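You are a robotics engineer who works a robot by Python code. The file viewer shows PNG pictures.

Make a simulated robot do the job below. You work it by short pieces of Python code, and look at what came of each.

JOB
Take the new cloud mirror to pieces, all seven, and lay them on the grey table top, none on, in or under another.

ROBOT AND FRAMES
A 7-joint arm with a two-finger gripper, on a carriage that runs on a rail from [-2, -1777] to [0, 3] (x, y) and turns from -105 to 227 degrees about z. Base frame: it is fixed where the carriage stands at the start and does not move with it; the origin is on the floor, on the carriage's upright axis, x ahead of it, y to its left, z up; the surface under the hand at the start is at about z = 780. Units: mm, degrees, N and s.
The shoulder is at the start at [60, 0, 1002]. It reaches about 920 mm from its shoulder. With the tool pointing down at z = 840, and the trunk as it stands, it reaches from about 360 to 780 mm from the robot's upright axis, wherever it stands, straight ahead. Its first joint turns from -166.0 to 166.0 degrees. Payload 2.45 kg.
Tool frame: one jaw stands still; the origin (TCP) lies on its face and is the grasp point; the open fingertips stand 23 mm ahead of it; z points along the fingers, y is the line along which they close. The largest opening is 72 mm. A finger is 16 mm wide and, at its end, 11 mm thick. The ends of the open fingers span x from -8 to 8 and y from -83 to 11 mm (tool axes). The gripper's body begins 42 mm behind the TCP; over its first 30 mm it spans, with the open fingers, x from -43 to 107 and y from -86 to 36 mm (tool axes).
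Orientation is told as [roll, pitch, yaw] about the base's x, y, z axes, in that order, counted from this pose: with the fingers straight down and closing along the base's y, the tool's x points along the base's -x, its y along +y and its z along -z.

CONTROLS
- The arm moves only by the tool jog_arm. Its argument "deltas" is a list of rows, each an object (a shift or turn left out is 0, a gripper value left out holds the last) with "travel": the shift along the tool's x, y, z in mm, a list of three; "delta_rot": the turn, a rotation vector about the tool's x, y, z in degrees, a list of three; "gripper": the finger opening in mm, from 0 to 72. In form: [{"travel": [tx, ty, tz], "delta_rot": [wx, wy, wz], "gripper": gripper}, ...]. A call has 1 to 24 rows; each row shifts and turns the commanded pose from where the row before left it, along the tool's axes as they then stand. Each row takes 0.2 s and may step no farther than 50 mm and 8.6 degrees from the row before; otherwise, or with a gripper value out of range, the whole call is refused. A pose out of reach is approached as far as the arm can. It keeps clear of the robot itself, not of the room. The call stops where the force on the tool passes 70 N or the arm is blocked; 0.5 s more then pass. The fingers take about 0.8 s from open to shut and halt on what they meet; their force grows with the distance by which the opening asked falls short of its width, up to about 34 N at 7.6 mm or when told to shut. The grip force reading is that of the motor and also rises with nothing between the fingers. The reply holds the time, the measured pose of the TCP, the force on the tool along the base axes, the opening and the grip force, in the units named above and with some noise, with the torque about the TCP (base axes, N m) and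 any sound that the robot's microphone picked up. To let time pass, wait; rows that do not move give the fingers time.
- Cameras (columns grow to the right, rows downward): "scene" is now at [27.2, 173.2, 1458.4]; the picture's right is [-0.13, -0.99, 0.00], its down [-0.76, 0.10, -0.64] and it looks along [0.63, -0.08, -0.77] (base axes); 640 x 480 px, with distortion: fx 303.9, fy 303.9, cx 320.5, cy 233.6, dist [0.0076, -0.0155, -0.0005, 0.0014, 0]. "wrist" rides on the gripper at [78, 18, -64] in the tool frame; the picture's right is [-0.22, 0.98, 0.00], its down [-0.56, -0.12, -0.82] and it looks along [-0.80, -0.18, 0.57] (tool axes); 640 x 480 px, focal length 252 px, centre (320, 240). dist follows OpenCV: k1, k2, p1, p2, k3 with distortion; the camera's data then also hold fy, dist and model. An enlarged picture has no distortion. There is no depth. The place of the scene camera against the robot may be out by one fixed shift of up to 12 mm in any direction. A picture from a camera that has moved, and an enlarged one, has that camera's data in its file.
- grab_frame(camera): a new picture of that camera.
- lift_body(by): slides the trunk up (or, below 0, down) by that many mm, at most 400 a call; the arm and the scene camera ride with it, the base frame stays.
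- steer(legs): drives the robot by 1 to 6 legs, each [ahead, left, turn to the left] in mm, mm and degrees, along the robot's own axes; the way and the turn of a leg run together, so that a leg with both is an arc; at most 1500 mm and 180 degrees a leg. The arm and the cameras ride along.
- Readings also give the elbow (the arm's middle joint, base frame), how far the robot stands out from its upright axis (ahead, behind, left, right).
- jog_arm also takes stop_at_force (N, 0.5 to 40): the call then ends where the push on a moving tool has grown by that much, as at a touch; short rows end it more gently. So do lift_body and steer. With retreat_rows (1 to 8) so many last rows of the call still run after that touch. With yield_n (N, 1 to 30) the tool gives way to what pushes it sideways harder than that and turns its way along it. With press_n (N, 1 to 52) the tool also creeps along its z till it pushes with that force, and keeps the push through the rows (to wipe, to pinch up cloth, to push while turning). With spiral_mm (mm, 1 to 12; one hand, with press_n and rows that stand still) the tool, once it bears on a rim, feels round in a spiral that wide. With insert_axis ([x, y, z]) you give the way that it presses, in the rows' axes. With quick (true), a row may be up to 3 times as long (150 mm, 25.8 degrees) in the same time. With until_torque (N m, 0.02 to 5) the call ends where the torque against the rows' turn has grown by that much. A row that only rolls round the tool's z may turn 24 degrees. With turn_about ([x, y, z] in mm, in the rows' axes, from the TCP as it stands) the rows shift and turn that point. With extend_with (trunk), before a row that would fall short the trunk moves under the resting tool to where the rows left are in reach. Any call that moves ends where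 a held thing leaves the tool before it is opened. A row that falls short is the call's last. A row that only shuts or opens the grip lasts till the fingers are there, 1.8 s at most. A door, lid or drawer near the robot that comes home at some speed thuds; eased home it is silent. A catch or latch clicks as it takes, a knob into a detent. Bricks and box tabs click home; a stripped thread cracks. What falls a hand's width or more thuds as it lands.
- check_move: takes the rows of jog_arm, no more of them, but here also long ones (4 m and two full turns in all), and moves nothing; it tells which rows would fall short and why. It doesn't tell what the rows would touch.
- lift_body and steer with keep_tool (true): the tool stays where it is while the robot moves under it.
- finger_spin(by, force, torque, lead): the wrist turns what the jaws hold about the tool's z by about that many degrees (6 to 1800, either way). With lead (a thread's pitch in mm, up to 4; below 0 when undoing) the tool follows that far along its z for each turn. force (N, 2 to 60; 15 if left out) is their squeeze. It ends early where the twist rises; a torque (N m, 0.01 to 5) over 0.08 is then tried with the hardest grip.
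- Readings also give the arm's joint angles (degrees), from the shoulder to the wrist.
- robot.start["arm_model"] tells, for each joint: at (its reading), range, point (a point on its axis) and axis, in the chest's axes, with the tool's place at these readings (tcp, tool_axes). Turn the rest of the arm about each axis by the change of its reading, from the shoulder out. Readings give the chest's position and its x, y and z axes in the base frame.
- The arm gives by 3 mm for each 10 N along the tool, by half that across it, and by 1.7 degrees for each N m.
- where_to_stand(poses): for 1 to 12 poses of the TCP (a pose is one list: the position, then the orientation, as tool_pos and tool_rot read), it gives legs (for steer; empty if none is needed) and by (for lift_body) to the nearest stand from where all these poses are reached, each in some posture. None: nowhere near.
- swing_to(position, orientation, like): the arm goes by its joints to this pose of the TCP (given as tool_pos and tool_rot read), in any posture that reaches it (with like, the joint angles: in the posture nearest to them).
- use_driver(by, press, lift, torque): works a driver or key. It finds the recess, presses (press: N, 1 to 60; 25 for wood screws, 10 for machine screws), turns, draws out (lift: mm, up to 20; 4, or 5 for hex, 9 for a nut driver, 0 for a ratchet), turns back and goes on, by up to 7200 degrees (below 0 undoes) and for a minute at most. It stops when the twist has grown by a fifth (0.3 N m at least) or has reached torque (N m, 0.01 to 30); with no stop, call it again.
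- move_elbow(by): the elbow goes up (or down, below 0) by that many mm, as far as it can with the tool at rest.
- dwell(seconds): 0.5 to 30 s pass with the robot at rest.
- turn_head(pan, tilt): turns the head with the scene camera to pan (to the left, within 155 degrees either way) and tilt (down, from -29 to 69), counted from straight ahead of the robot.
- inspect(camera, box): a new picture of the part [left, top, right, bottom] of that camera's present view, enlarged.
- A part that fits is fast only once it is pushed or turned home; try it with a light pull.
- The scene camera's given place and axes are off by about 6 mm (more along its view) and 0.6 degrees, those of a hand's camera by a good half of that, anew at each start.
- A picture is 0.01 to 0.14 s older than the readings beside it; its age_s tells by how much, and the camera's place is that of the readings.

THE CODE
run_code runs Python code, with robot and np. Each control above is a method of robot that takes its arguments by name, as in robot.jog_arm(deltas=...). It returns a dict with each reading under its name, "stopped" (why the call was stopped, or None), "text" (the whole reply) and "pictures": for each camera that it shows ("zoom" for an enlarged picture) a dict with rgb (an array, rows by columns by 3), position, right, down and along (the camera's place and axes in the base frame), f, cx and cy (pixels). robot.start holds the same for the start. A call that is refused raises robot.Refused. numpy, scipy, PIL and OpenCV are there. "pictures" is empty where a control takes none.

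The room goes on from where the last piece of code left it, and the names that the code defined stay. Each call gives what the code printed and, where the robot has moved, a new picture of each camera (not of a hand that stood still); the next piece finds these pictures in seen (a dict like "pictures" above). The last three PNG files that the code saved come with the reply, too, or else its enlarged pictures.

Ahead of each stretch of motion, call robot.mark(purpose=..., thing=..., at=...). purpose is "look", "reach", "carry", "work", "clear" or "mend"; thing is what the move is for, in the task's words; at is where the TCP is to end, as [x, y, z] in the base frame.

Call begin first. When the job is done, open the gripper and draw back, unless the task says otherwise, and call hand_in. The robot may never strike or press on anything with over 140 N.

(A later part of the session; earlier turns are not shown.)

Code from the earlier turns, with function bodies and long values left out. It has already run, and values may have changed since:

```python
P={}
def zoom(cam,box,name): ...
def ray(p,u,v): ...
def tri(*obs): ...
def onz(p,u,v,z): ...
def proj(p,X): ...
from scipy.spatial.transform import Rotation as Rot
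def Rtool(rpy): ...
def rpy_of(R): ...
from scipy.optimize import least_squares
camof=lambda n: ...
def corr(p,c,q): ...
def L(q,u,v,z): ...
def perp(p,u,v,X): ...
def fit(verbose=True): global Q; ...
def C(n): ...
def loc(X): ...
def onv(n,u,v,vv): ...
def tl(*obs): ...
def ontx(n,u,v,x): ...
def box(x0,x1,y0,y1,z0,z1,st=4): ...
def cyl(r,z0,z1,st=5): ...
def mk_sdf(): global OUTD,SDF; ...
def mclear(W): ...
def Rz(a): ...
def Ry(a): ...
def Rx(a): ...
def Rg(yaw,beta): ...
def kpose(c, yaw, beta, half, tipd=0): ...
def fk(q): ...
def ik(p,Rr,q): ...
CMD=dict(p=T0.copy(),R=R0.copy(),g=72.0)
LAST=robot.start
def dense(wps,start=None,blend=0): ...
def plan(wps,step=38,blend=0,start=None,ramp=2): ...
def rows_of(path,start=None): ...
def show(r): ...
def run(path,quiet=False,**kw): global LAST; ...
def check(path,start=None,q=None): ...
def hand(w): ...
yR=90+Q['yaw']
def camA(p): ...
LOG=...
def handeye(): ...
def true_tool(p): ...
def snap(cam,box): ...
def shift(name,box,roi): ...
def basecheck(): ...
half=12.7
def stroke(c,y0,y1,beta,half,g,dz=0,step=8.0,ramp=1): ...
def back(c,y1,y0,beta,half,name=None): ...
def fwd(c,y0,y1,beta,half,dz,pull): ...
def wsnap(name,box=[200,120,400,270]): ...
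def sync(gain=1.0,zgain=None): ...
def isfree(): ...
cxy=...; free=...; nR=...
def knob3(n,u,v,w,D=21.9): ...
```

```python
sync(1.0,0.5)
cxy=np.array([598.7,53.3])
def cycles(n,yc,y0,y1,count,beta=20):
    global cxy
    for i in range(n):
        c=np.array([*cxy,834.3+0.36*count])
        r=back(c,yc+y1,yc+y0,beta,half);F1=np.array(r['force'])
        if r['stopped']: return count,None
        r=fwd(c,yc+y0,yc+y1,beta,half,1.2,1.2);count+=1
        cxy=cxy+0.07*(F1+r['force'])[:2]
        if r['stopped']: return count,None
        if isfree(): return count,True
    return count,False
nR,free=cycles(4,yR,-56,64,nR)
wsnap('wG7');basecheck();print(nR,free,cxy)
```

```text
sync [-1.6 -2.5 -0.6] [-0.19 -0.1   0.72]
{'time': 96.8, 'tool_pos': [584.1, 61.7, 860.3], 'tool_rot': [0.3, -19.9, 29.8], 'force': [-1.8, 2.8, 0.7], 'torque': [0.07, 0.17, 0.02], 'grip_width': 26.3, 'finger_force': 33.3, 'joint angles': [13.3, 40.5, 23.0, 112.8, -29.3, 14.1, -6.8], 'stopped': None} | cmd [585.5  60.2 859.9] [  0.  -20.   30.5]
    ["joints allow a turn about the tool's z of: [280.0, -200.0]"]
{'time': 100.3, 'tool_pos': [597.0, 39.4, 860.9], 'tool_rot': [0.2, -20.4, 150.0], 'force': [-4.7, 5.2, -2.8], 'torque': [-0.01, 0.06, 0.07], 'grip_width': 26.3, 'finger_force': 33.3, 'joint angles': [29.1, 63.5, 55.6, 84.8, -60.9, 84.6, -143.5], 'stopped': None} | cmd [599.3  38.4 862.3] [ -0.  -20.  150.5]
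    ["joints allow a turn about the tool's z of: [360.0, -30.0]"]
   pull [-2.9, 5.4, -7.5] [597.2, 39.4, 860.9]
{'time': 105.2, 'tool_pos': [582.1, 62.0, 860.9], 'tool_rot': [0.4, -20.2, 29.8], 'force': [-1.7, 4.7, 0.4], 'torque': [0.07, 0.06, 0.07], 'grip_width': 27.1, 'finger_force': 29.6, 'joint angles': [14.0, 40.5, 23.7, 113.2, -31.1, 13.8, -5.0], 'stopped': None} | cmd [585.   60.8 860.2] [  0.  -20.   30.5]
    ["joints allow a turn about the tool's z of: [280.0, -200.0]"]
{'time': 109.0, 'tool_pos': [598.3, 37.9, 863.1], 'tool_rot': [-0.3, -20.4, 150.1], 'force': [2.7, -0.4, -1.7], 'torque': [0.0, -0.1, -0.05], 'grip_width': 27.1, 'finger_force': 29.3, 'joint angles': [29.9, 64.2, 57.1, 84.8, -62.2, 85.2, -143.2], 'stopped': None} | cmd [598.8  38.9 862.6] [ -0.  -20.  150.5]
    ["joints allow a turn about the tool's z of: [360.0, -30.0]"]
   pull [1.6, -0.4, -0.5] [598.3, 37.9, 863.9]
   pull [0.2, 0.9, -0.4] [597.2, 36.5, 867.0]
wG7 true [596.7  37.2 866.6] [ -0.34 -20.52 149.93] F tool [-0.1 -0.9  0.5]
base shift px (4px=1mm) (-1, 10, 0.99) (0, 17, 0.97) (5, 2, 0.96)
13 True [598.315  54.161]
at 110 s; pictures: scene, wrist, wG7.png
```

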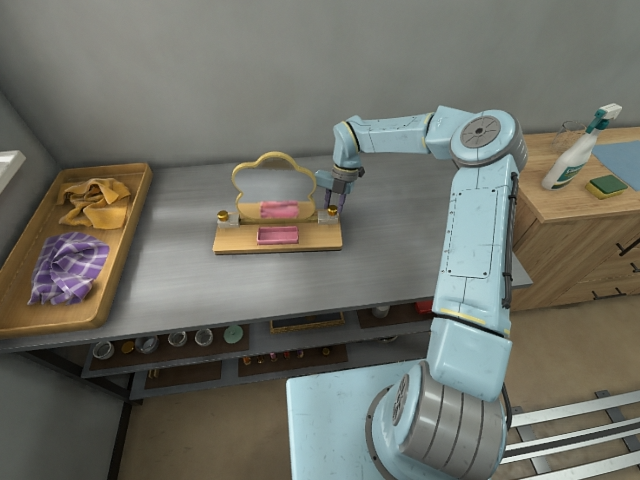

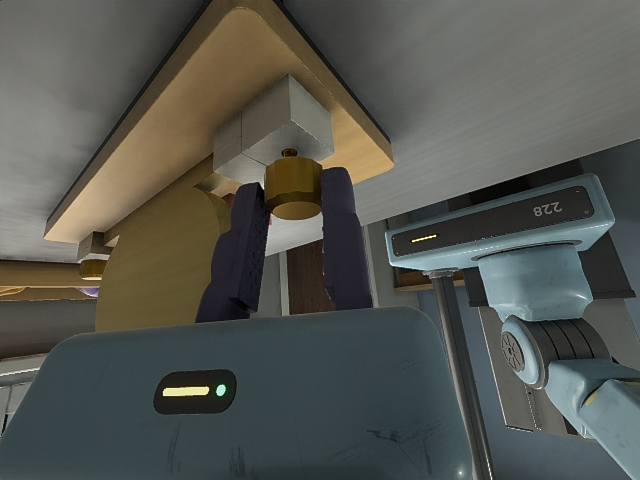

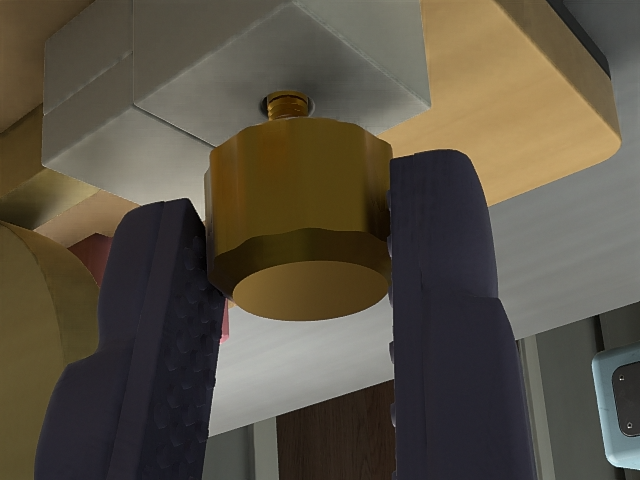

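```python
def minclear(path): return min(mclear(p+hand(max(g,27))@Rr.T) for p,Rr,g in path)
Q0=dict(Q)
# stand's present place
Q.update(x0=610.0,y0=205.0,yaw=-4.4)
c0=CMD['p']+CMD['R']@[0,-half,23]
path=[(*kpose(c0+[0,0,h],yR+64-d,20,half),19) for h,d in [(4,2),(10,6),(17,11),(24,16),(30,20),(34,22)]]
check(path)
if minclear(path)>7:
    robot.mark(purpose='carry',thing='right gold knob',at=[800,60,815])
    r=run(path);wsnap('wG8',[200,60,420,225]);zoom('scene',[295,165,375,225],'sX')
```

```text
n 6 mirror [16, 19, 21, 24, 27, 28] lowest 846 q [  34.   59.   60.   89.  -55.   78. -121.] ikerr 0.2
every row is in reach
{'time': 111.7, 'tool_pos': [589.5, 38.4, 900.4], 'tool_rot': [0.2, -20.2, 128.2], 'force': [0.0, 0.1, -1.4], 'torque': [-0.01, -0.03, -0.03], 'grip_width': 27.1, 'finger_force': 29.5, 'joint angles': [34.5, 59.6, 59.9, 89.7, -55.7, 78.1, -120.7], 'stopped': None} | cmd [593.2  39.8 900.1] [  0.  -20.  128.5]
    ["joints allow a turn about the tool's z of: [360.0, -60.0]"]
wG8 true [590.8  37.9 901. ] [  0.17 -20.16 128.17] F tool [ 0.4 -0.1  1.3]
sX {'position': array([  27.1,  173.3, 1459.2]), 'right': array([-0.1293, -0.9916,  0.    ]), 'down': array([-0.7646,  0.0997, -0.6367]), 'along': array([ 0.6314, -0.0824, -0.7711]), 'f': 2431.4, 'cx': 204.0, 'cy': 548.5, 'age_s': 0.08}
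at 112 s; pictures: scene, wrist, wG8.png, sX.png
```

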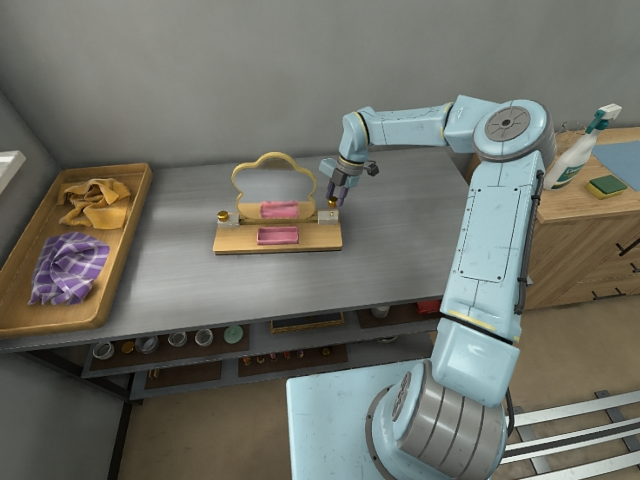

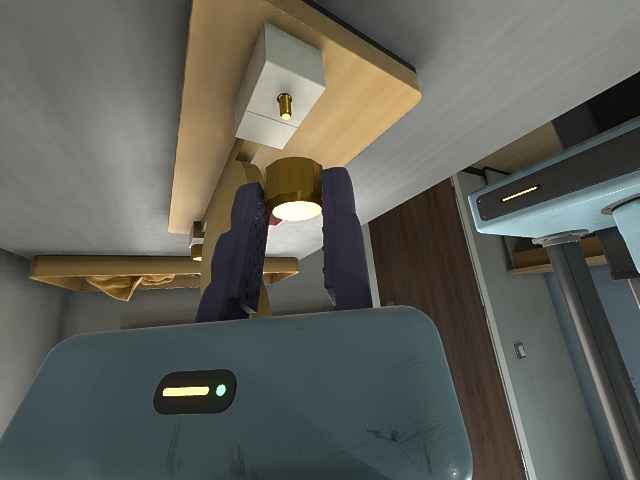

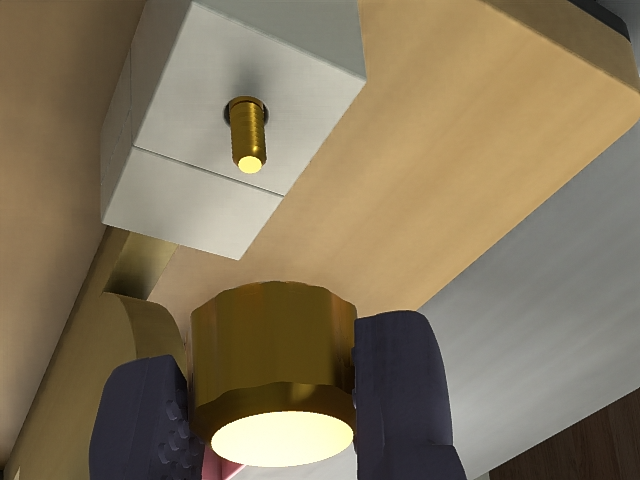

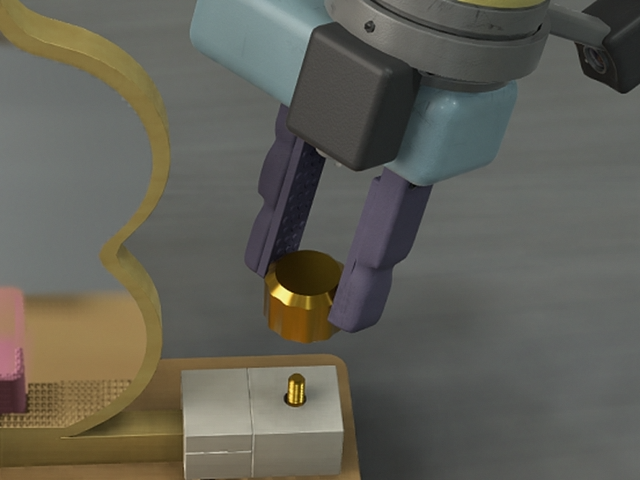

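```python
sync(1.0)
ZT=782.8
cK=np.array([435,45,ZT+6.5]);yk=88
path=plan([(*kpose([490,40,865],100,20,half),19),(*kpose(cK+[0,0,45],yk,20,half),19),(*kpose(cK+[0,0,6],yk,20,half),19)],blend=12)
check(path)
if minclear(path)>10:
    robot.mark(purpose='carry',thing='right gold knob',at=kpose(cK,yk,20,half)[0].round(1).tolist())
    r=run(path)
    r=run([(CMD['p']-[0,0,d],CMD['R'],19) for d in (2,4,5.5,7,8.5,10)],stop_at_force=2.5)
    wsnap('wG9',[200,60,420,225])
```

```text
sync [-2.5 -2.   1.2] [ 0.05  0.27 -0.26]
n 9 mirror [25, 22, 22, 34, 55, 80, 106, 106, 100] lowest 793 q [ 38.  46.  43. 135. -51.  15. -51.] ikerr 0.0
every row is in reach
{'time': 114.0, 'tool_pos': [423.3, 38.9, 817.0], 'tool_rot': [0.2, -20.2, 87.7], 'force': [-0.1, -0.7, -0.8], 'torque': [-0.04, -0.02, 0.02], 'grip_width': 27.1, 'finger_force': 29.3, 'joint angles': [38.0, 46.4, 43.0, 134.4, -50.0, 15.1, -50.9], 'stopped': None} | cmd [422.   37.6 816.9] [  0. -20.  88.]
    ["joints allow a turn about the tool's z of: [350.0, -140.0]"]
{'time': 115.4, 'tool_pos': [422.3, 38.3, 810.4], 'tool_rot': [0.1, -20.2, 87.7], 'force': [0.4, 0.3, 1.3], 'torque': [0.0, 0.0, 0.02], 'grip_width': 27.1, 'finger_force': 29.9, 'joint angles': [36.9, 46.9, 41.6, 134.3, -50.4, 14.0, -50.3], 'stopped': "stopped in row 5: the force on the tool changed by as much as was asked; the commanded pose now lies on the row's line, as far along as the tool got"} | cmd [422.3  38.3 810.4] [  0.1 -20.2  87.7]
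    ["joints allow a turn about the tool's z of: [350.0, -140.0]", "stopped in row 5: the force on the tool changed by as much as was asked; the commanded pose now lies on the row's line, as far along as the tool got"]
wG9 true [424.1  39.4 809.9] [  0.06 -20.25  87.69] F tool [-0.7 -0.4 -1.1]
at 115 s; pictures: scene, wrist, wG9.png
```

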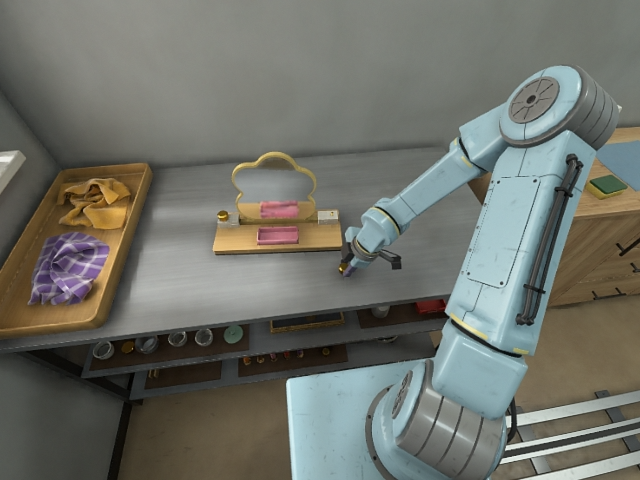

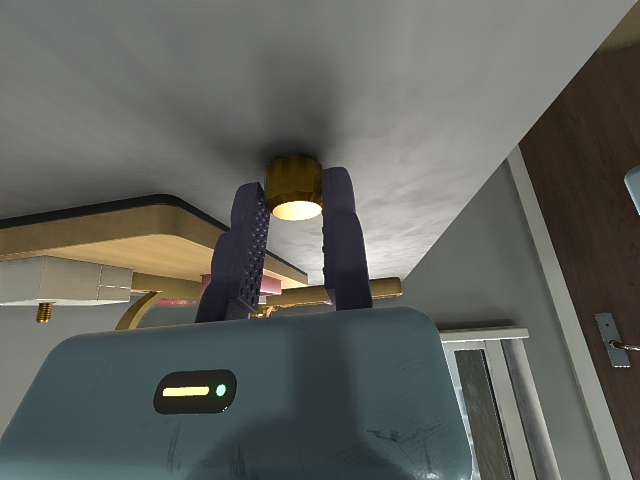

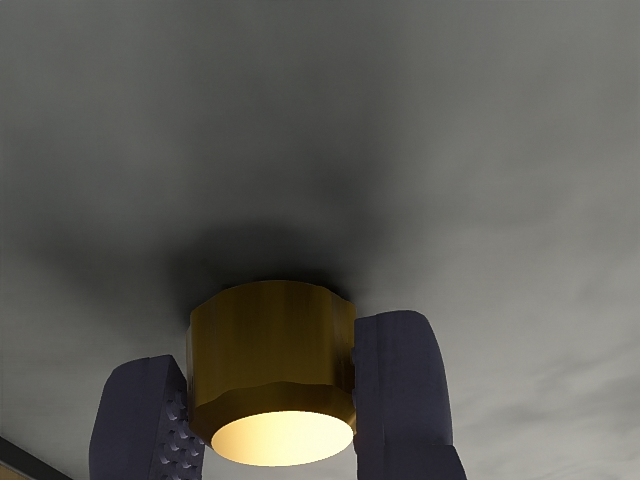

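```python
P['sL2']=snap('scene',[205,200,265,245]);P['sR2']=snap('scene',[295,195,355,240])
print(shift('sL',[205,200,265,245],(100,230,380,330)),shift('sR',[295,195,355,240],(220,225,470,320)))
dl=shift('sL',[205,200,265,245],(100,230,380,330));dr=shift('sR',[295,195,355,240],(220,225,470,320))
def relocate(dl,dr):
    A0=onz(C('sL'),271,292,Q['zb']);B0=onz(C('sR'),329,292,Q['zb'])
    A1=onz(C('sL2'),271+dl[0],292+dl[1],Q['zb']);B1=onz(C('sR2'),329+dr[0],292+dr[1],Q['zb'])
    da=np.degrees(np.arctan2(*(A1-B1)[[1,0]])-np.arctan2(*(A0-B0)[[1,0]]));d=(A1+B1-A0-B0)/2
    Q.update(x0=Q0['x0']+d[0],y0=Q0['y0']+d[1],yaw=Q0['yaw']+da);print('stand',Q['x0'],Q['y0'],Q['yaw'],L(Q,Q['k'],0,0),L(Q,-Q['k'],0,0))
relocate(dl,dr)
cL=L(Q,Q['k'],0,834.3);yL=-90+Q['yaw']
c0=CMD['p']+CMD['R']@[0,-half,23]
rel=[(*kpose(c0,88,20,half+1.5),38),(*kpose(c0+[0,0,2],88,20,half+4.5),38)]
st=dict(p=rel[-1][0],R=rel[-1][1],g=38)
up=plan([(*kpose(c0+[0,0,35],88,20,half+5),38)],start=st,ramp=1,step=30)
st2=dict(p=up[-1][0],R=up[-1][1],g=38)
path=plan([(*kpose(c0+[0,0,45],88,20,half+5),38),(*kpose([470,150,880],15,10,18),38),(*kpose([510,300,890],-60,10,18),38),(*kpose([570,385,890],-115,17,18),38),(*kpose(cL+[0,12,45],yL-50,19,18),38)],start=st,blend=15,step=42)
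check(rel+path)
print(robot.check_move(deltas=rows_of((rel+path)[::3]+[path[-1]]+[(*kpose(cL,yL+d,19,half),19) for d in range(-55,66,15)]))['text'])
for d in (-60,-55,-50,55,60,65): print(d,[round(minclear([(*kpose(cL+[0,0,h],yL+d,19,half+4.5),37)])) for h in (0,10,20,30)])
```

```text
(5, 3, 0.96) (8, 23, 0.91)
stand 608.3573089734252 206.54567455375684 -5.190559069994547 [622.04006295 357.16879873   0.        ] [594.674555    55.92255038   0.        ]
n 33 mirror [96, 99, 106, 109, 102, 97, 92, 90, 88, 87, 88, 90, 94, 91, 88, 80, 73, 66, 60, 56, 51, 46, 39, 36, 33, 34, 38, 44, 41, 35, 29, 26, 25] lowest 786 q [-36.  92.   6.   2. -81. 164. 100.] ikerr 44.3
would fall short: row 17, 18 (row 17: the arm is stretched; short by 11.0 mm and 6.0 degrees; no clear posture reaches the last pose from here; it does with the tool turned by [29.0, -6.0, -7.0] degrees about the base axes; with extend_with the robot looks for a place from which the rows are in reach)
would fall short: row 12 (row 12: the arm is stretched; short by 13.0 mm and 7.0 degrees; another posture of the arm reaches the last pose; with extend_with the robot looks for a place from which the rows are in reach)
-60 [12, 17, 15, 13]
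-55 [13, 18, 16, 14]
-50 [14, 18, 18, 15]
55 [15, 20, 18, 18]
60 [14, 17, 17, 16]
65 [13, 14, 14, 15]
at 115 s; pictures: scene, wrist, 122_zoom.png, 123_zoom.png, 124_zoom.png
```

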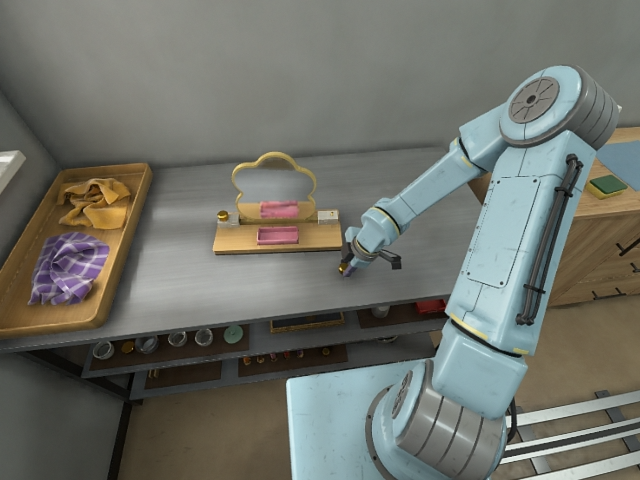

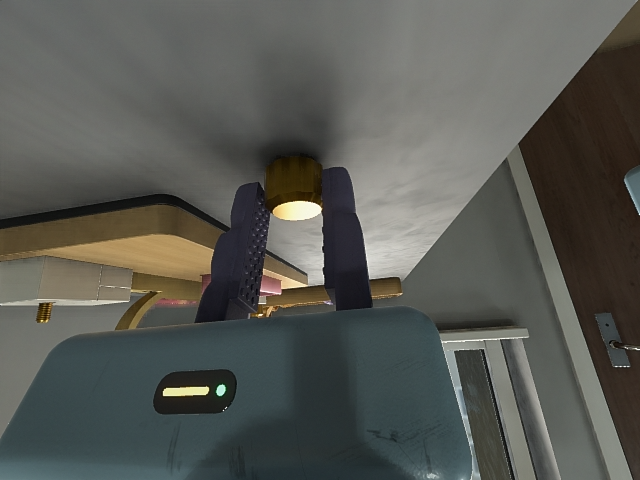

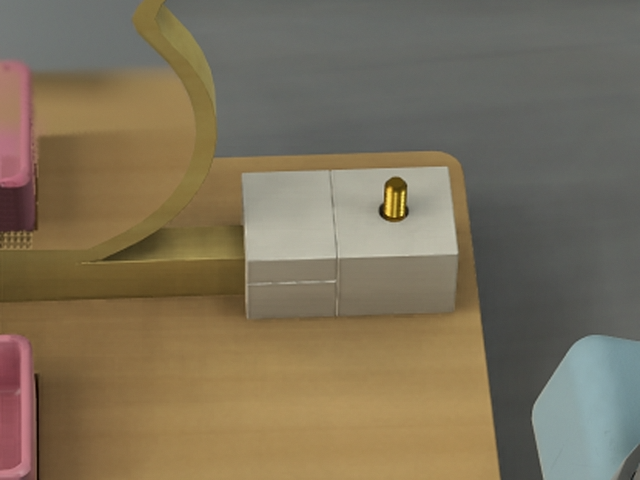

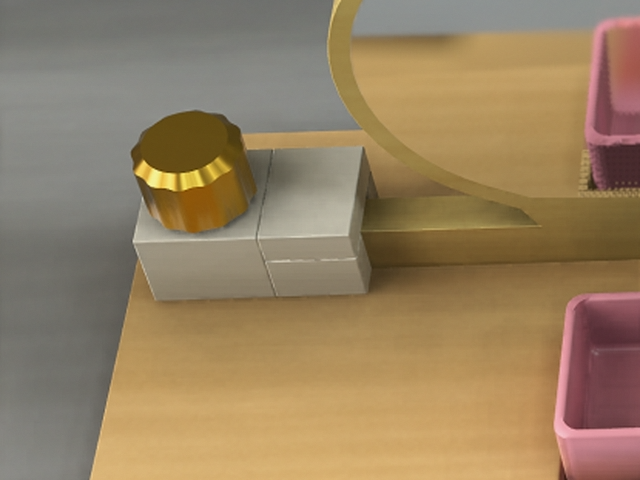

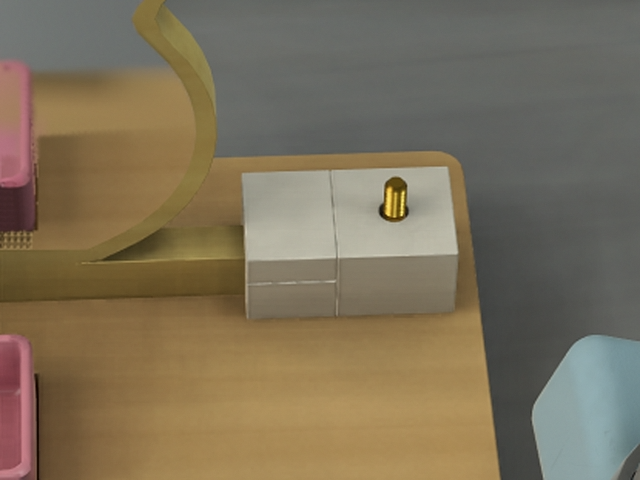

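```python
for beta in (14,15,16,17):
    q=np.array([-42,59,-8,66,-29,59,64.]);o=[]
    for d in (60,30,0,-30,-40,-45,-50):
        q,e=ik(*kpose(cL,yL+d,beta,half+4),q);o.append((d,round(q[3]),round(q[5]),round(e)))
    print(beta,o,[(d,round(minclear([(*kpose(cL+[0,0,2],yL+d,beta,half+4.5),37)]))) for d in (-50,-45,-40,55,60,63)])
bL=16;d0,d1=-42,60
path=plan([(*kpose(c0+[0,0,45],88,20,half+5),38),(*kpose([470,150,880],15,10,18),38),(*kpose([510,300,890],-60,10,18),38),(*kpose([570,380,890],-112,15,18),38),(*kpose(cL+[0,6,42],yL+d0,bL,18),38)],start=st,blend=15,step=42)
check(rel+path)
print(robot.check_move(deltas=rows_of((rel+path)[::3]+[path[-1]]+[(*kpose(cL,yL+d,bL,half+4),19) for d in range(d0,d1+1,17)]))['text'])
```

```text
14 [(60, 62, 63, 0), (30, 52, 79, 0), (0, 41, 94, 0), (-30, 36, 104, 0), (-40, 36, 106, 0), (-45, 36, 106, 0), (-50, 37, 106, 0)] [(-50, 9), (-45, 11), (-40, 13), (55, 16), (60, 12), (63, 9)]
15 [(60, 63, 63, 0), (30, 51, 79, 0), (0, 40, 96, 0), (-30, 33, 107, 0), (-40, 33, 109, 0), (-45, 34, 109, 0), (-50, 34, 109, 0)] [(-50, 11), (-45, 12), (-40, 15), (55, 17), (60, 13), (63, 11)]
16 [(60, 63, 62, 0), (30, 51, 80, 0), (0, 38, 98, 0), (-30, 30, 111, 0), (-40, 30, 113, 0), (-45, 30, 113, 0), (-50, 31, 113, 0)] [(-50, 12), (-45, 13), (-40, 16), (55, 17), (60, 14), (63, 12)]
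17 [(60, 64, 62, 0), (30, 51, 80, 0), (0, 37, 100, 0), (-30, 27, 115, 0), (-40, 26, 117, 0), (-45, 27, 117, 0), (-50, 28, 117, 0)] [(-50, 13), (-45, 15), (-40, 17), (55, 17), (60, 16), (63, 13)]
n 32 mirror [96, 99, 106, 109, 102, 97, 92, 90, 88, 87, 88, 90, 94, 91, 88, 80, 73, 66, 60, 55, 51, 45, 39, 35, 31, 31, 35, 39, 31, 24, 20, 19] lowest 786 q [-38.  76. -32.  22. -18. 125. 119.] ikerr 0.2
every row is in reach
every row is in reach
at 115 s; pictures: scene, wrist
```

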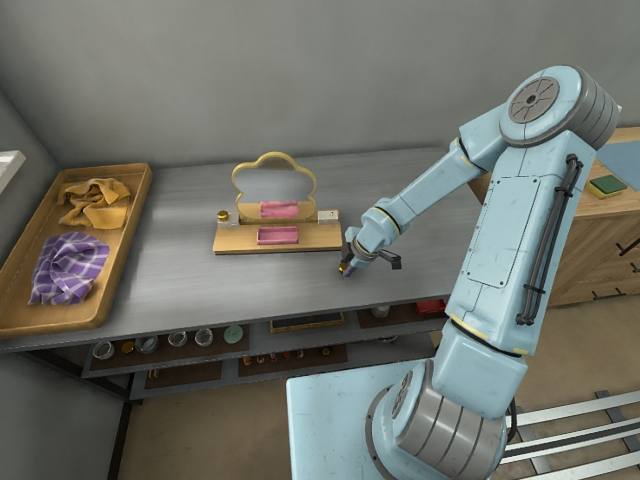

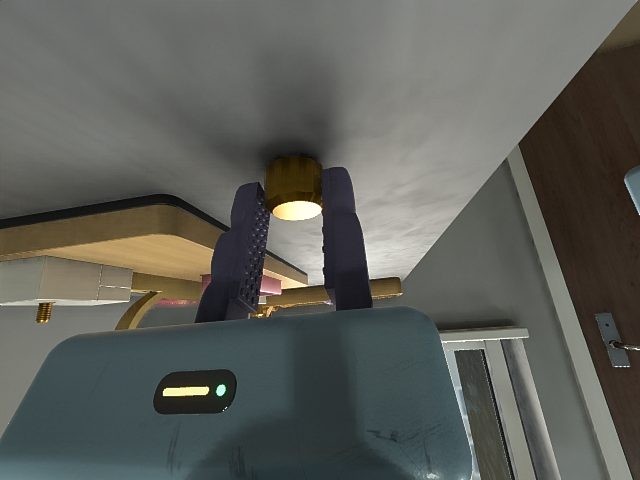

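```python
def armclear(q):
    p,Rr,ps,ax=fk(q);o=[mclear(ps[5][None])-58]
    for t in np.linspace(0.15,1,8): o.append(mclear((ps[5]+t*(ps[4]-ps[5]))[None])-(40+20*t))
    return round(min(o))
def armcheck(path,q=None):
    q=LAST['joint angles'] if q is None else q;o=[]
    for p,Rr,g in path:
        q,e=ik(p,Rr,q);o.append(armclear(q))
    return o
ac=armcheck(rel+path+[(*kpose(cL,yL+d,bL,half),19) for d in range(d0,d1+1,17)]);print(ac)
if min(ac)>8:
    robot.mark(purpose='clear',thing='right gold knob',at=path[1][0].round(1).tolist())
    r=run(rel)
    robot.mark(purpose='reach',thing='left gold knob of the cloud mirror',at=kpose(cL,yL+d0,bL,half)[0].round(1).tolist())
    r=run(path[:22]);ac=armcheck(path[22:]);print(ac)
    if not r['stopped'] and min(ac)>8:
        r=run(path[22:]);wsnap('wL1',[190,10,410,175]);print(armclear(r['joint angles']))
```

```text
[158, 161, 163, 167, 161, 155, 149, 144, 139, 135, 128, 121, 115, 109, 104, 99, 95, 93, 93, 90, 88, 87, 84, 85, 86, 90, 95, 99, 91, 80, 64, 53, 35, 47, 60, 68, 66, 63, 56]
{'time': 116.1, 'tool_pos': [418.9, 38.5, 812.6], 'tool_rot': [0.1, -20.2, 87.7], 'force': [-0.3, 1.3, 0.0], 'torque': [-0.03, -0.01, 0.0], 'grip_width': 37.8, 'finger_force': 0.1, 'joint angles': [36.9, 46.2, 41.5, 135.1, -50.2, 13.4, -49.9], 'stopped': None} | cmd [417.8  38.5 812.4] [  0. -20.  88.]
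    ["joints allow a turn about the tool's z of: [350.0, -140.0]"]
{'time': 121.0, 'tool_pos': [548.5, 338.8, 913.3], 'tool_rot': [-0.2, -12.1, -79.3], 'force': [0.1, 0.7, -0.4], 'torque': [-0.02, 0.05, -0.02], 'grip_width': 37.8, 'finger_force': 0.1, 'joint angles': [-50.5, 49.4, -22.5, 78.0, -12.7, 70.9, 90.7], 'stopped': None} | cmd [547.8 337.  912.5] [ -0.5 -11.8 -79.1]
    ["joints allow a turn about the tool's z of: [170.0, -290.0]"]
[86, 90, 95, 99, 91, 79, 64, 54]
{'time': 123.0, 'tool_pos': [639.2, 354.1, 897.8], 'tool_rot': [0.2, -15.8, -137.2], 'force': [-0.2, 0.3, 0.1], 'torque': [0.04, -0.01, -0.01], 'grip_width': 37.8, 'finger_force': 0.1, 'joint angles': [-37.7, 75.9, -32.6, 22.6, -16.6, 124.2, 119.3], 'stopped': None} | cmd [638.9 354.3 898.4] [   0.   -16.  -137.2]
    ["joints allow a turn about the tool's z of: [60.0, -300.0]"]
wL1 true [639.5 355.7 898.1] [   0.13  -15.78 -137.1 ] F tool [ 0.  -0.4 -0.1]
54
at 123 s; pictures: scene, wrist, wL1.png
```

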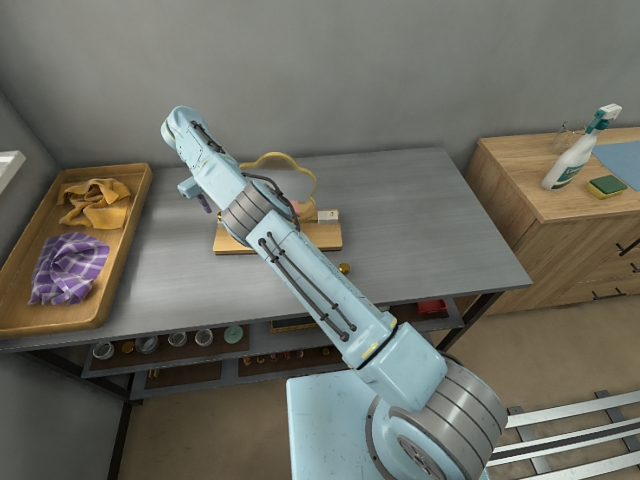

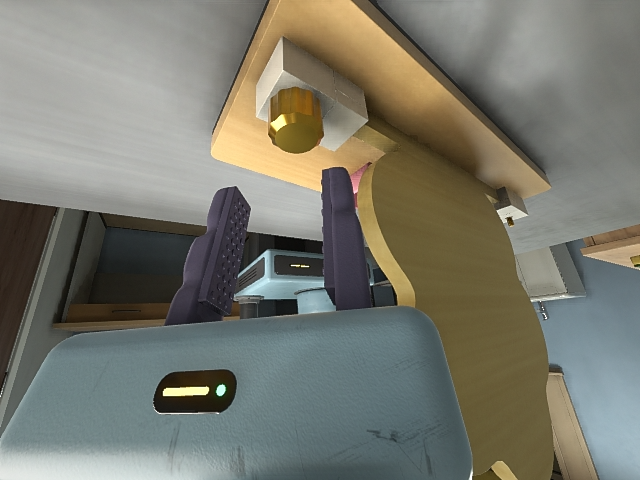

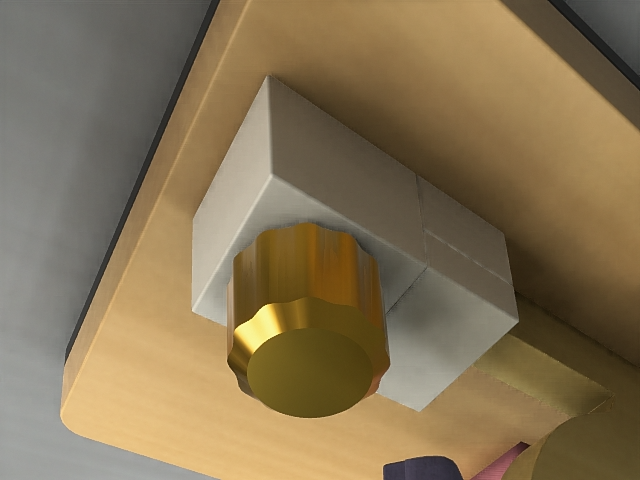

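```python
def pnp(obs,free=('x0','y0','yaw','dz')):
    def mk(x):
        q=dict(Q);q['dz']=0
        for n,v in zip(free,x): q[n]=v
        return q
    def res(x):
        q=mk(x);return np.concatenate([perp(C(n),u,v,L(q,*eval(ex,{},q))+[0,0,q['dz']]) for ex,n,u,v in obs])
    s=least_squares(res,[Q.get(n,0) for n in free]);q=mk(s.x);print({n:round(q[n],2) for n in free},np.abs(s.fun).max().round(2),'L',L(q,q['k'],0,0).round(1),'R',L(q,-q['k'],0,0).round(1));return q
qq=pnp([('a,w,zb','wL1',270,73),('a,w,zt','wL1',272,174),('a,-w,zt','wL1',191,310),('a,-w,zb','wL1',192,217),('b,w,zt','wL1',426,264),('b,w,zb','wL1',416,173),('c,w,zt','wL1',519,320),('c,w,zb','wL1',505,233),('c,-w,zt','wL1',419,411),('k,0,zk','wL1',310,375)])
print(cL,onz(C('wL1'),310,375,Q['zk']))
zoom('wrist',[350,105,450,180],'wL2');zoom('wrist',[460,160,560,235],'wL3')
```

```text
{'x0': np.float64(612.56), 'y0': np.float64(207.87), 'yaw': np.float64(-5.36), 'dz': np.float64(-0.25)} 0.33 L [626.7 358.5   0. ] R [598.4  57.3   0. ]
[622.04006295 357.16879873 834.3       ] [626.5 358.3 848.4]
wL2 {'position': array([719. , 405.9, 938.5]), 'right': array([ 0.5112, -0.8572,  0.0615]), 'down': array([-0.3182, -0.1223,  0.9401]), 'along': array([-0.7984, -0.5002, -0.3352]), 'f': 1613.5, 'cx': -192.0, 'cy': 864.0, 'age_s': 0.083}
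wL3 {'position': array([719. , 405.9, 938.5]), 'right': array([ 0.5112, -0.8572,  0.0615]), 'down': array([-0.3182, -0.1223,  0.9401]), 'along': array([-0.7984, -0.5002, -0.3352]), 'f': 1613.5, 'cx': -896.0, 'cy': 512.0, 'age_s': 0.083}
at 123 s; pictures: wL2.png, wL3.png
```

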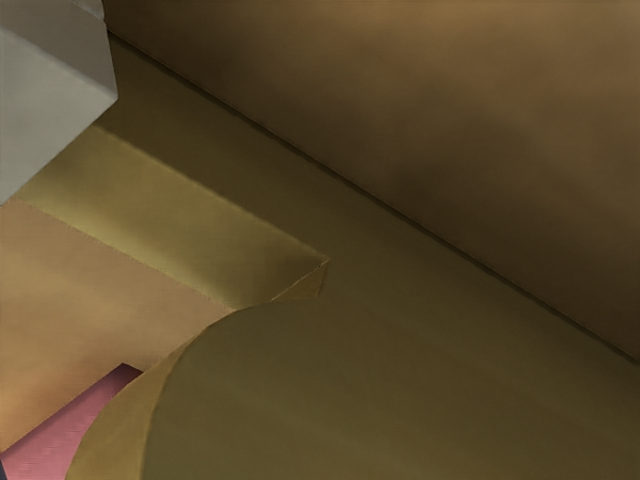

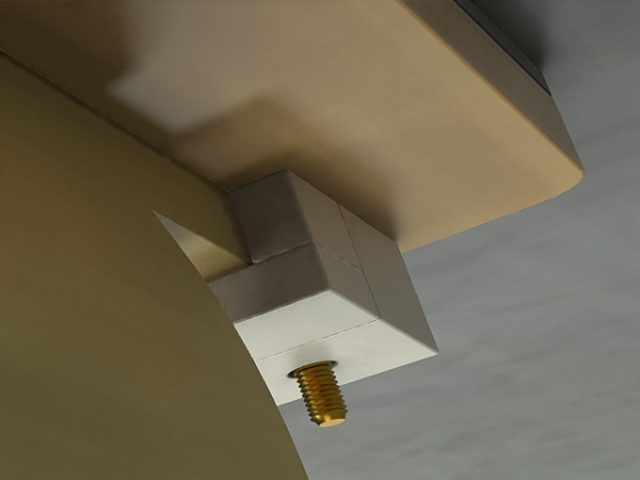

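```python
sync(0.7)
Q.update(x0=610.8,y0=207.0,yaw=-5.3);yL=-90+Q['yaw']
cxy=np.array([624.5,358.0]);cL=np.array([*cxy,834.0]);half=13.0
path=plan([(*kpose(cL+[0,0,20],yL+d0,bL,18),38),(*kpose(cL,yL+d0,bL,17.5),38)],step=22,blend=4)
path+=[(*kpose(cL,yL+d0,bL,half),30),(*kpose(cL,yL+d0,bL,half),19)]
check(path)
if minclear(path)>9:
    r=run(path);wsnap('wL4');F1=np.array(r['force'])
    if not r['stopped'] and np.linalg.norm(F1)<12:
        cxy=cxy+0.12*F1[:2];cL=np.array([*cxy,834.0])
        robot.mark(purpose='work',thing='unscrew the left gold knob',at=kpose(cL,yL+d1,bL,half)[0].round(1).tolist())
        r=fwd(cL,yL+d0,yL+d1,bL,half,0.4,0);wsnap('wL5');nL=1
```

```text
sync [ 0.6  1.4 -0.4] [-0.02 -0.23  0.14]
n 6 mirror [18, 18, 16, 14, 15, 15] lowest 832 q [-39.  77. -31.  28. -12. 115. 124.] ikerr 0.2
every row is in reach
{'time': 125.0, 'tool_pos': [638.2, 352.2, 855.7], 'tool_rot': [0.2, -16.3, -137.1], 'force': [2.0, -2.5, -0.4], 'torque': [-0.06, -0.04, 0.02], 'grip_width': 27.2, 'finger_force': 27.5, 'joint angles': [-38.7, 77.0, -31.4, 28.4, -12.4, 115.1, 123.3], 'stopped': None} | cmd [638.  352.7 856.1] [   0.   -16.  -137.3]
    ["joints allow a turn about the tool's z of: [50.0, -310.0]"]
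wL4 true [638.3 352.3 855.2] [   0.09  -16.15 -137.07] F tool [-0.1  3.2  0.4]
{'time': 128.2, 'tool_pos': [626.2, 372.2, 855.9], 'tool_rot': [0.2, -15.9, -35.4], 'force': [2.8, -1.2, -1.8], 'torque': [0.13, -0.11, 0.02], 'grip_width': 27.2, 'finger_force': 26.5, 'joint angles': [-44.2, 60.1, -14.9, 63.9, -19.1, 60.6, 57.9], 'stopped': None} | cmd [627.1 372.  856.5] [ -0.  -16.  -35.3]
    ["joints allow a turn about the tool's z of: [170.0, -250.0]"]
wL5 true [627.3 371.9 855.2] [  0.14 -15.89 -35.24] F tool [-2.4  0.6  2.6]
at 128 s; pictures: scene, wrist, wL4.png, wL5.png
```

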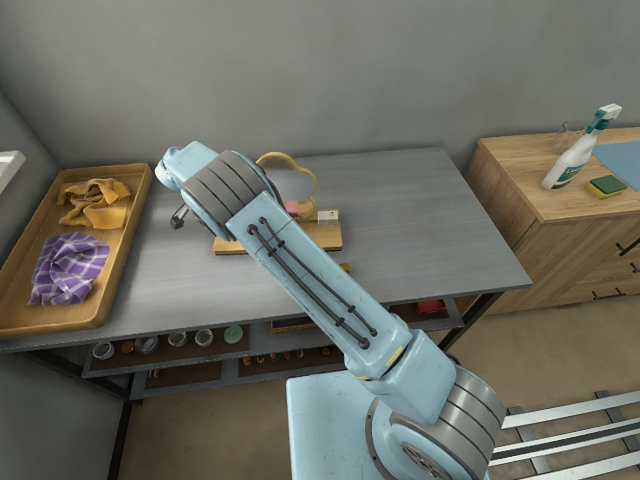

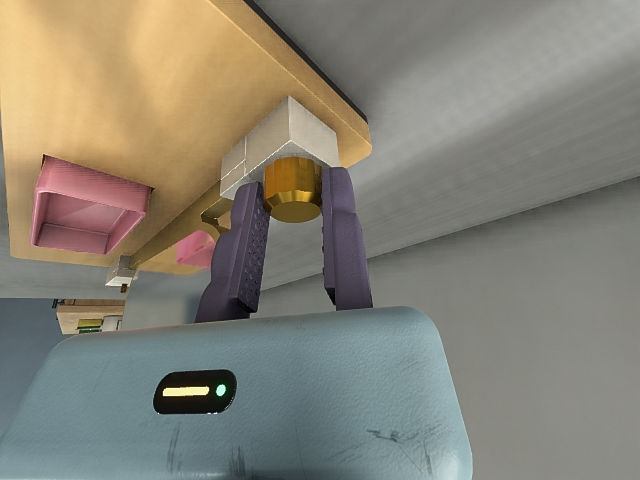

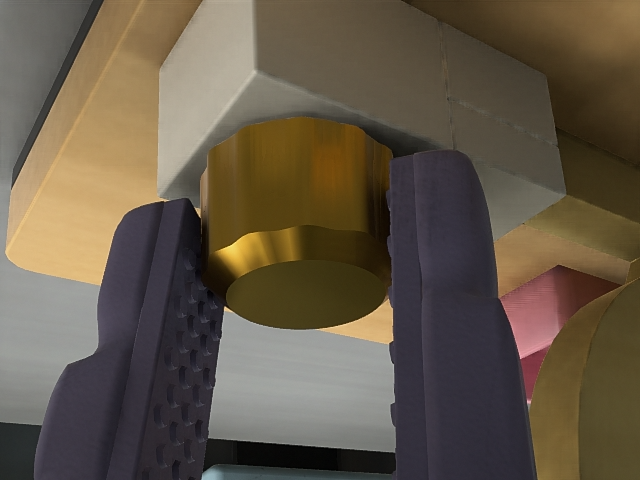

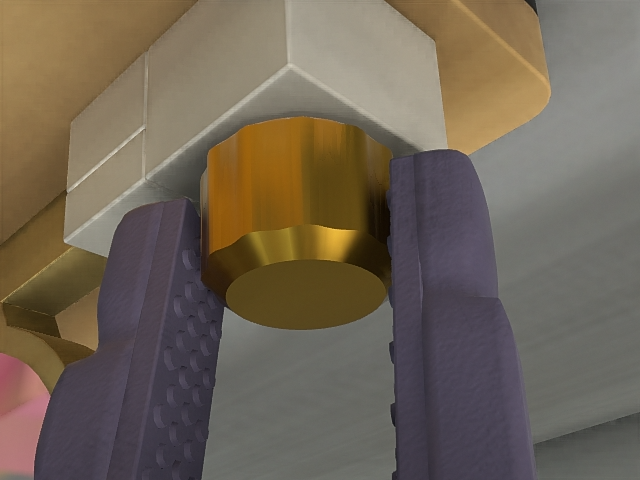

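```python
def cyclesL(n,test):
    global cxy,nL
    for i in range(n):
        c=np.array([*cxy,834.4+0.29*nL])
        r=back(c,yL+d1,yL+d0,bL,half);F1=np.array(r['force'])
        if r['stopped'] or np.linalg.norm(F1)>12: return None
        r=fwd(c,yL+d0,yL+d1,bL,half,1.0 if test else 0.3,1.0 if test else 0);nL+=1
        cxy=cxy+0.06*(F1+r['force'])[:2]
        if r['stopped'] or np.linalg.norm(r['force'])>14: return None
        if test and isfree(): return True
    return False
cxy=cxy+[0.3,-0.15];d0=-45
free=cyclesL(5,False);wsnap('wL6');print(nL,cxy,armclear(LAST['joint angles']))
```

```text
{'time': 132.8, 'tool_pos': [637.6, 351.3, 859.1], 'tool_rot': [0.3, -16.2, -140.4], 'force': [2.6, -2.0, 0.4], 'torque': [0.03, 0.01, -0.02], 'grip_width': 26.9, 'finger_force': 34.0, 'joint angles': [-38.6, 77.0, -32.3, 28.2, -11.3, 116.0, 125.7], 'stopped': None} | cmd [638.2 351.6 856.8] [   0.   -16.  -140.3]
    ["joints allow a turn about the tool's z of: [50.0, -310.0]"]
{'time': 135.9, 'tool_pos': [627.0, 372.0, 858.6], 'tool_rot': [0.4, -16.3, -35.7], 'force': [2.7, 0.0, -0.5], 'torque': [-0.04, 0.04, 0.02], 'grip_width': 26.9, 'finger_force': 33.5, 'joint angles': [-44.7, 60.0, -15.6, 63.9, -18.7, 60.7, 58.1], 'stopped': None} | cmd [627.4 371.8 857.1] [ -0.  -16.  -35.3]
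    ["joints allow a turn about the tool's z of: [170.0, -250.0]"]
{'time': 140.4, 'tool_pos': [637.3, 351.3, 857.9], 'tool_rot': [0.1, -15.9, -140.6], 'force': [5.3, 0.3, -0.4], 'torque': [0.01, 0.04, -0.04], 'grip_width': 26.4, 'finger_force': 33.4, 'joint angles': [-38.9, 76.5, -32.4, 29.5, -10.3, 114.7, 126.1], 'stopped': None} | cmd [638.5 351.5 857.1] [   0.   -16.  -140.3]
    ["joints allow a turn about the tool's z of: [50.0, -310.0]"]
{'time': 143.5, 'tool_pos': [626.9, 371.6, 857.8], 'tool_rot': [-0.1, -16.0, -35.5], 'force': [0.1, -1.7, -0.7], 'torque': [0.01, 0.07, -0.03], 'grip_width': 26.4, 'finger_force': 33.0, 'joint angles': [-44.8, 60.2, -15.9, 63.6, -18.5, 61.2, 57.5], 'stopped': None} | cmd [627.7 371.7 857.4] [ -0.  -16.  -35.3]
    ["joints allow a turn about the tool's z of: [170.0, -250.0]"]
{'time': 147.8, 'tool_pos': [637.7, 350.2, 858.8], 'tool_rot': [0.4, -16.0, -140.6], 'force': [1.9, -2.5, -0.1], 'torque': [-0.07, 0.0, -0.01], 'grip_width': 27.4, 'finger_force': 27.0, 'joint angles': [-38.8, 76.8, -32.9, 28.7, -10.7, 115.7, 125.7], 'stopped': None} | cmd [638.9 351.4 857.4] [   0.   -16.  -140.3]
    ["joints allow a turn about the tool's z of: [50.0, -310.0]"]
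{'time': 151.1, 'tool_pos': [627.1, 372.1, 858.3], 'tool_rot': [0.2, -16.2, -35.3], 'force': [2.8, 0.1, 0.5], 'torque': [0.04, 0.03, 0.05], 'grip_width': 27.4, 'finger_force': 33.7, 'joint angles': [-44.4, 59.9, -15.0, 63.9, -19.4, 60.8, 57.9], 'stopped': None} | cmd [628.  371.6 857.7] [ -0.  -16.  -35.3]
    ["joints allow a turn about the tool's z of: [170.0, -250.0]"]
{'time': 155.4, 'tool_pos': [638.0, 351.7, 858.9], 'tool_rot': [0.2, -16.0, -140.6], 'force': [4.5, -3.3, 0.6], 'torque': [-0.06, 0.01, -0.01], 'grip_width': 26.7, 'finger_force': 33.2, 'joint angles': [-38.6, 76.6, -32.1, 28.6, -11.2, 115.7, 126.0], 'stopped': None} | cmd [639.1 351.2 857.7] [   0.   -16.  -140.3]
    ["joints allow a turn about the tool's z of: [50.0, -310.0]"]
{'time': 158.5, 'tool_pos': [627.0, 372.6, 859.5], 'tool_rot': [0.2, -16.1, -35.5], 'force': [-2.0, -1.4, 3.6], 'torque': [-0.02, -0.03, -0.05], 'grip_width': 26.7, 'finger_force': 33.7, 'joint angles': [-44.6, 60.0, -15.5, 63.7, -18.8, 61.2, 57.7], 'stopped': None} | cmd [628.3 371.5 858. ] [ -0.  -16.  -35.3]
    ["joints allow a turn about the tool's z of: [170.0, -250.0]"]
{'time': 162.7, 'tool_pos': [637.1, 352.0, 859.0], 'tool_rot': [0.5, -15.7, -140.8], 'force': [1.7, -1.5, -0.1], 'torque': [-0.02, -0.05, 0.02], 'grip_width': 26.9, 'finger_force': 27.6, 'joint angles': [-39.0, 76.2, -32.5, 29.7, -10.5, 114.7, 126.3], 'stopped': None} | cmd [639.3 351.  858. ] [   0.   -16.  -140.3]
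    ["joints allow a turn about the tool's z of: [50.0, -310.0]"]
{'time': 165.9, 'tool_pos': [626.9, 370.7, 859.8], 'tool_rot': [0.2, -16.2, -35.3], 'force': [1.1, -2.0, 0.8], 'torque': [-0.01, 0.01, -0.02], 'grip_width': 26.9, 'finger_force': 28.2, 'joint angles': [-44.8, 59.9, -15.9, 64.0, -18.6, 60.8, 57.7], 'stopped': None} | cmd [628.5 371.2 858.3] [ -0.  -16.  -35.3]
    ["joints allow a turn about the tool's z of: [170.0, -250.0]"]
wL6 true [625.2 373.2 859.6] [  0.32 -16.32 -35.44] F tool [-2.2 -1.  -0.2]
6 [626.282 356.71 ] 57
at 166 s; pictures: scene, wrist, wL6.png
```

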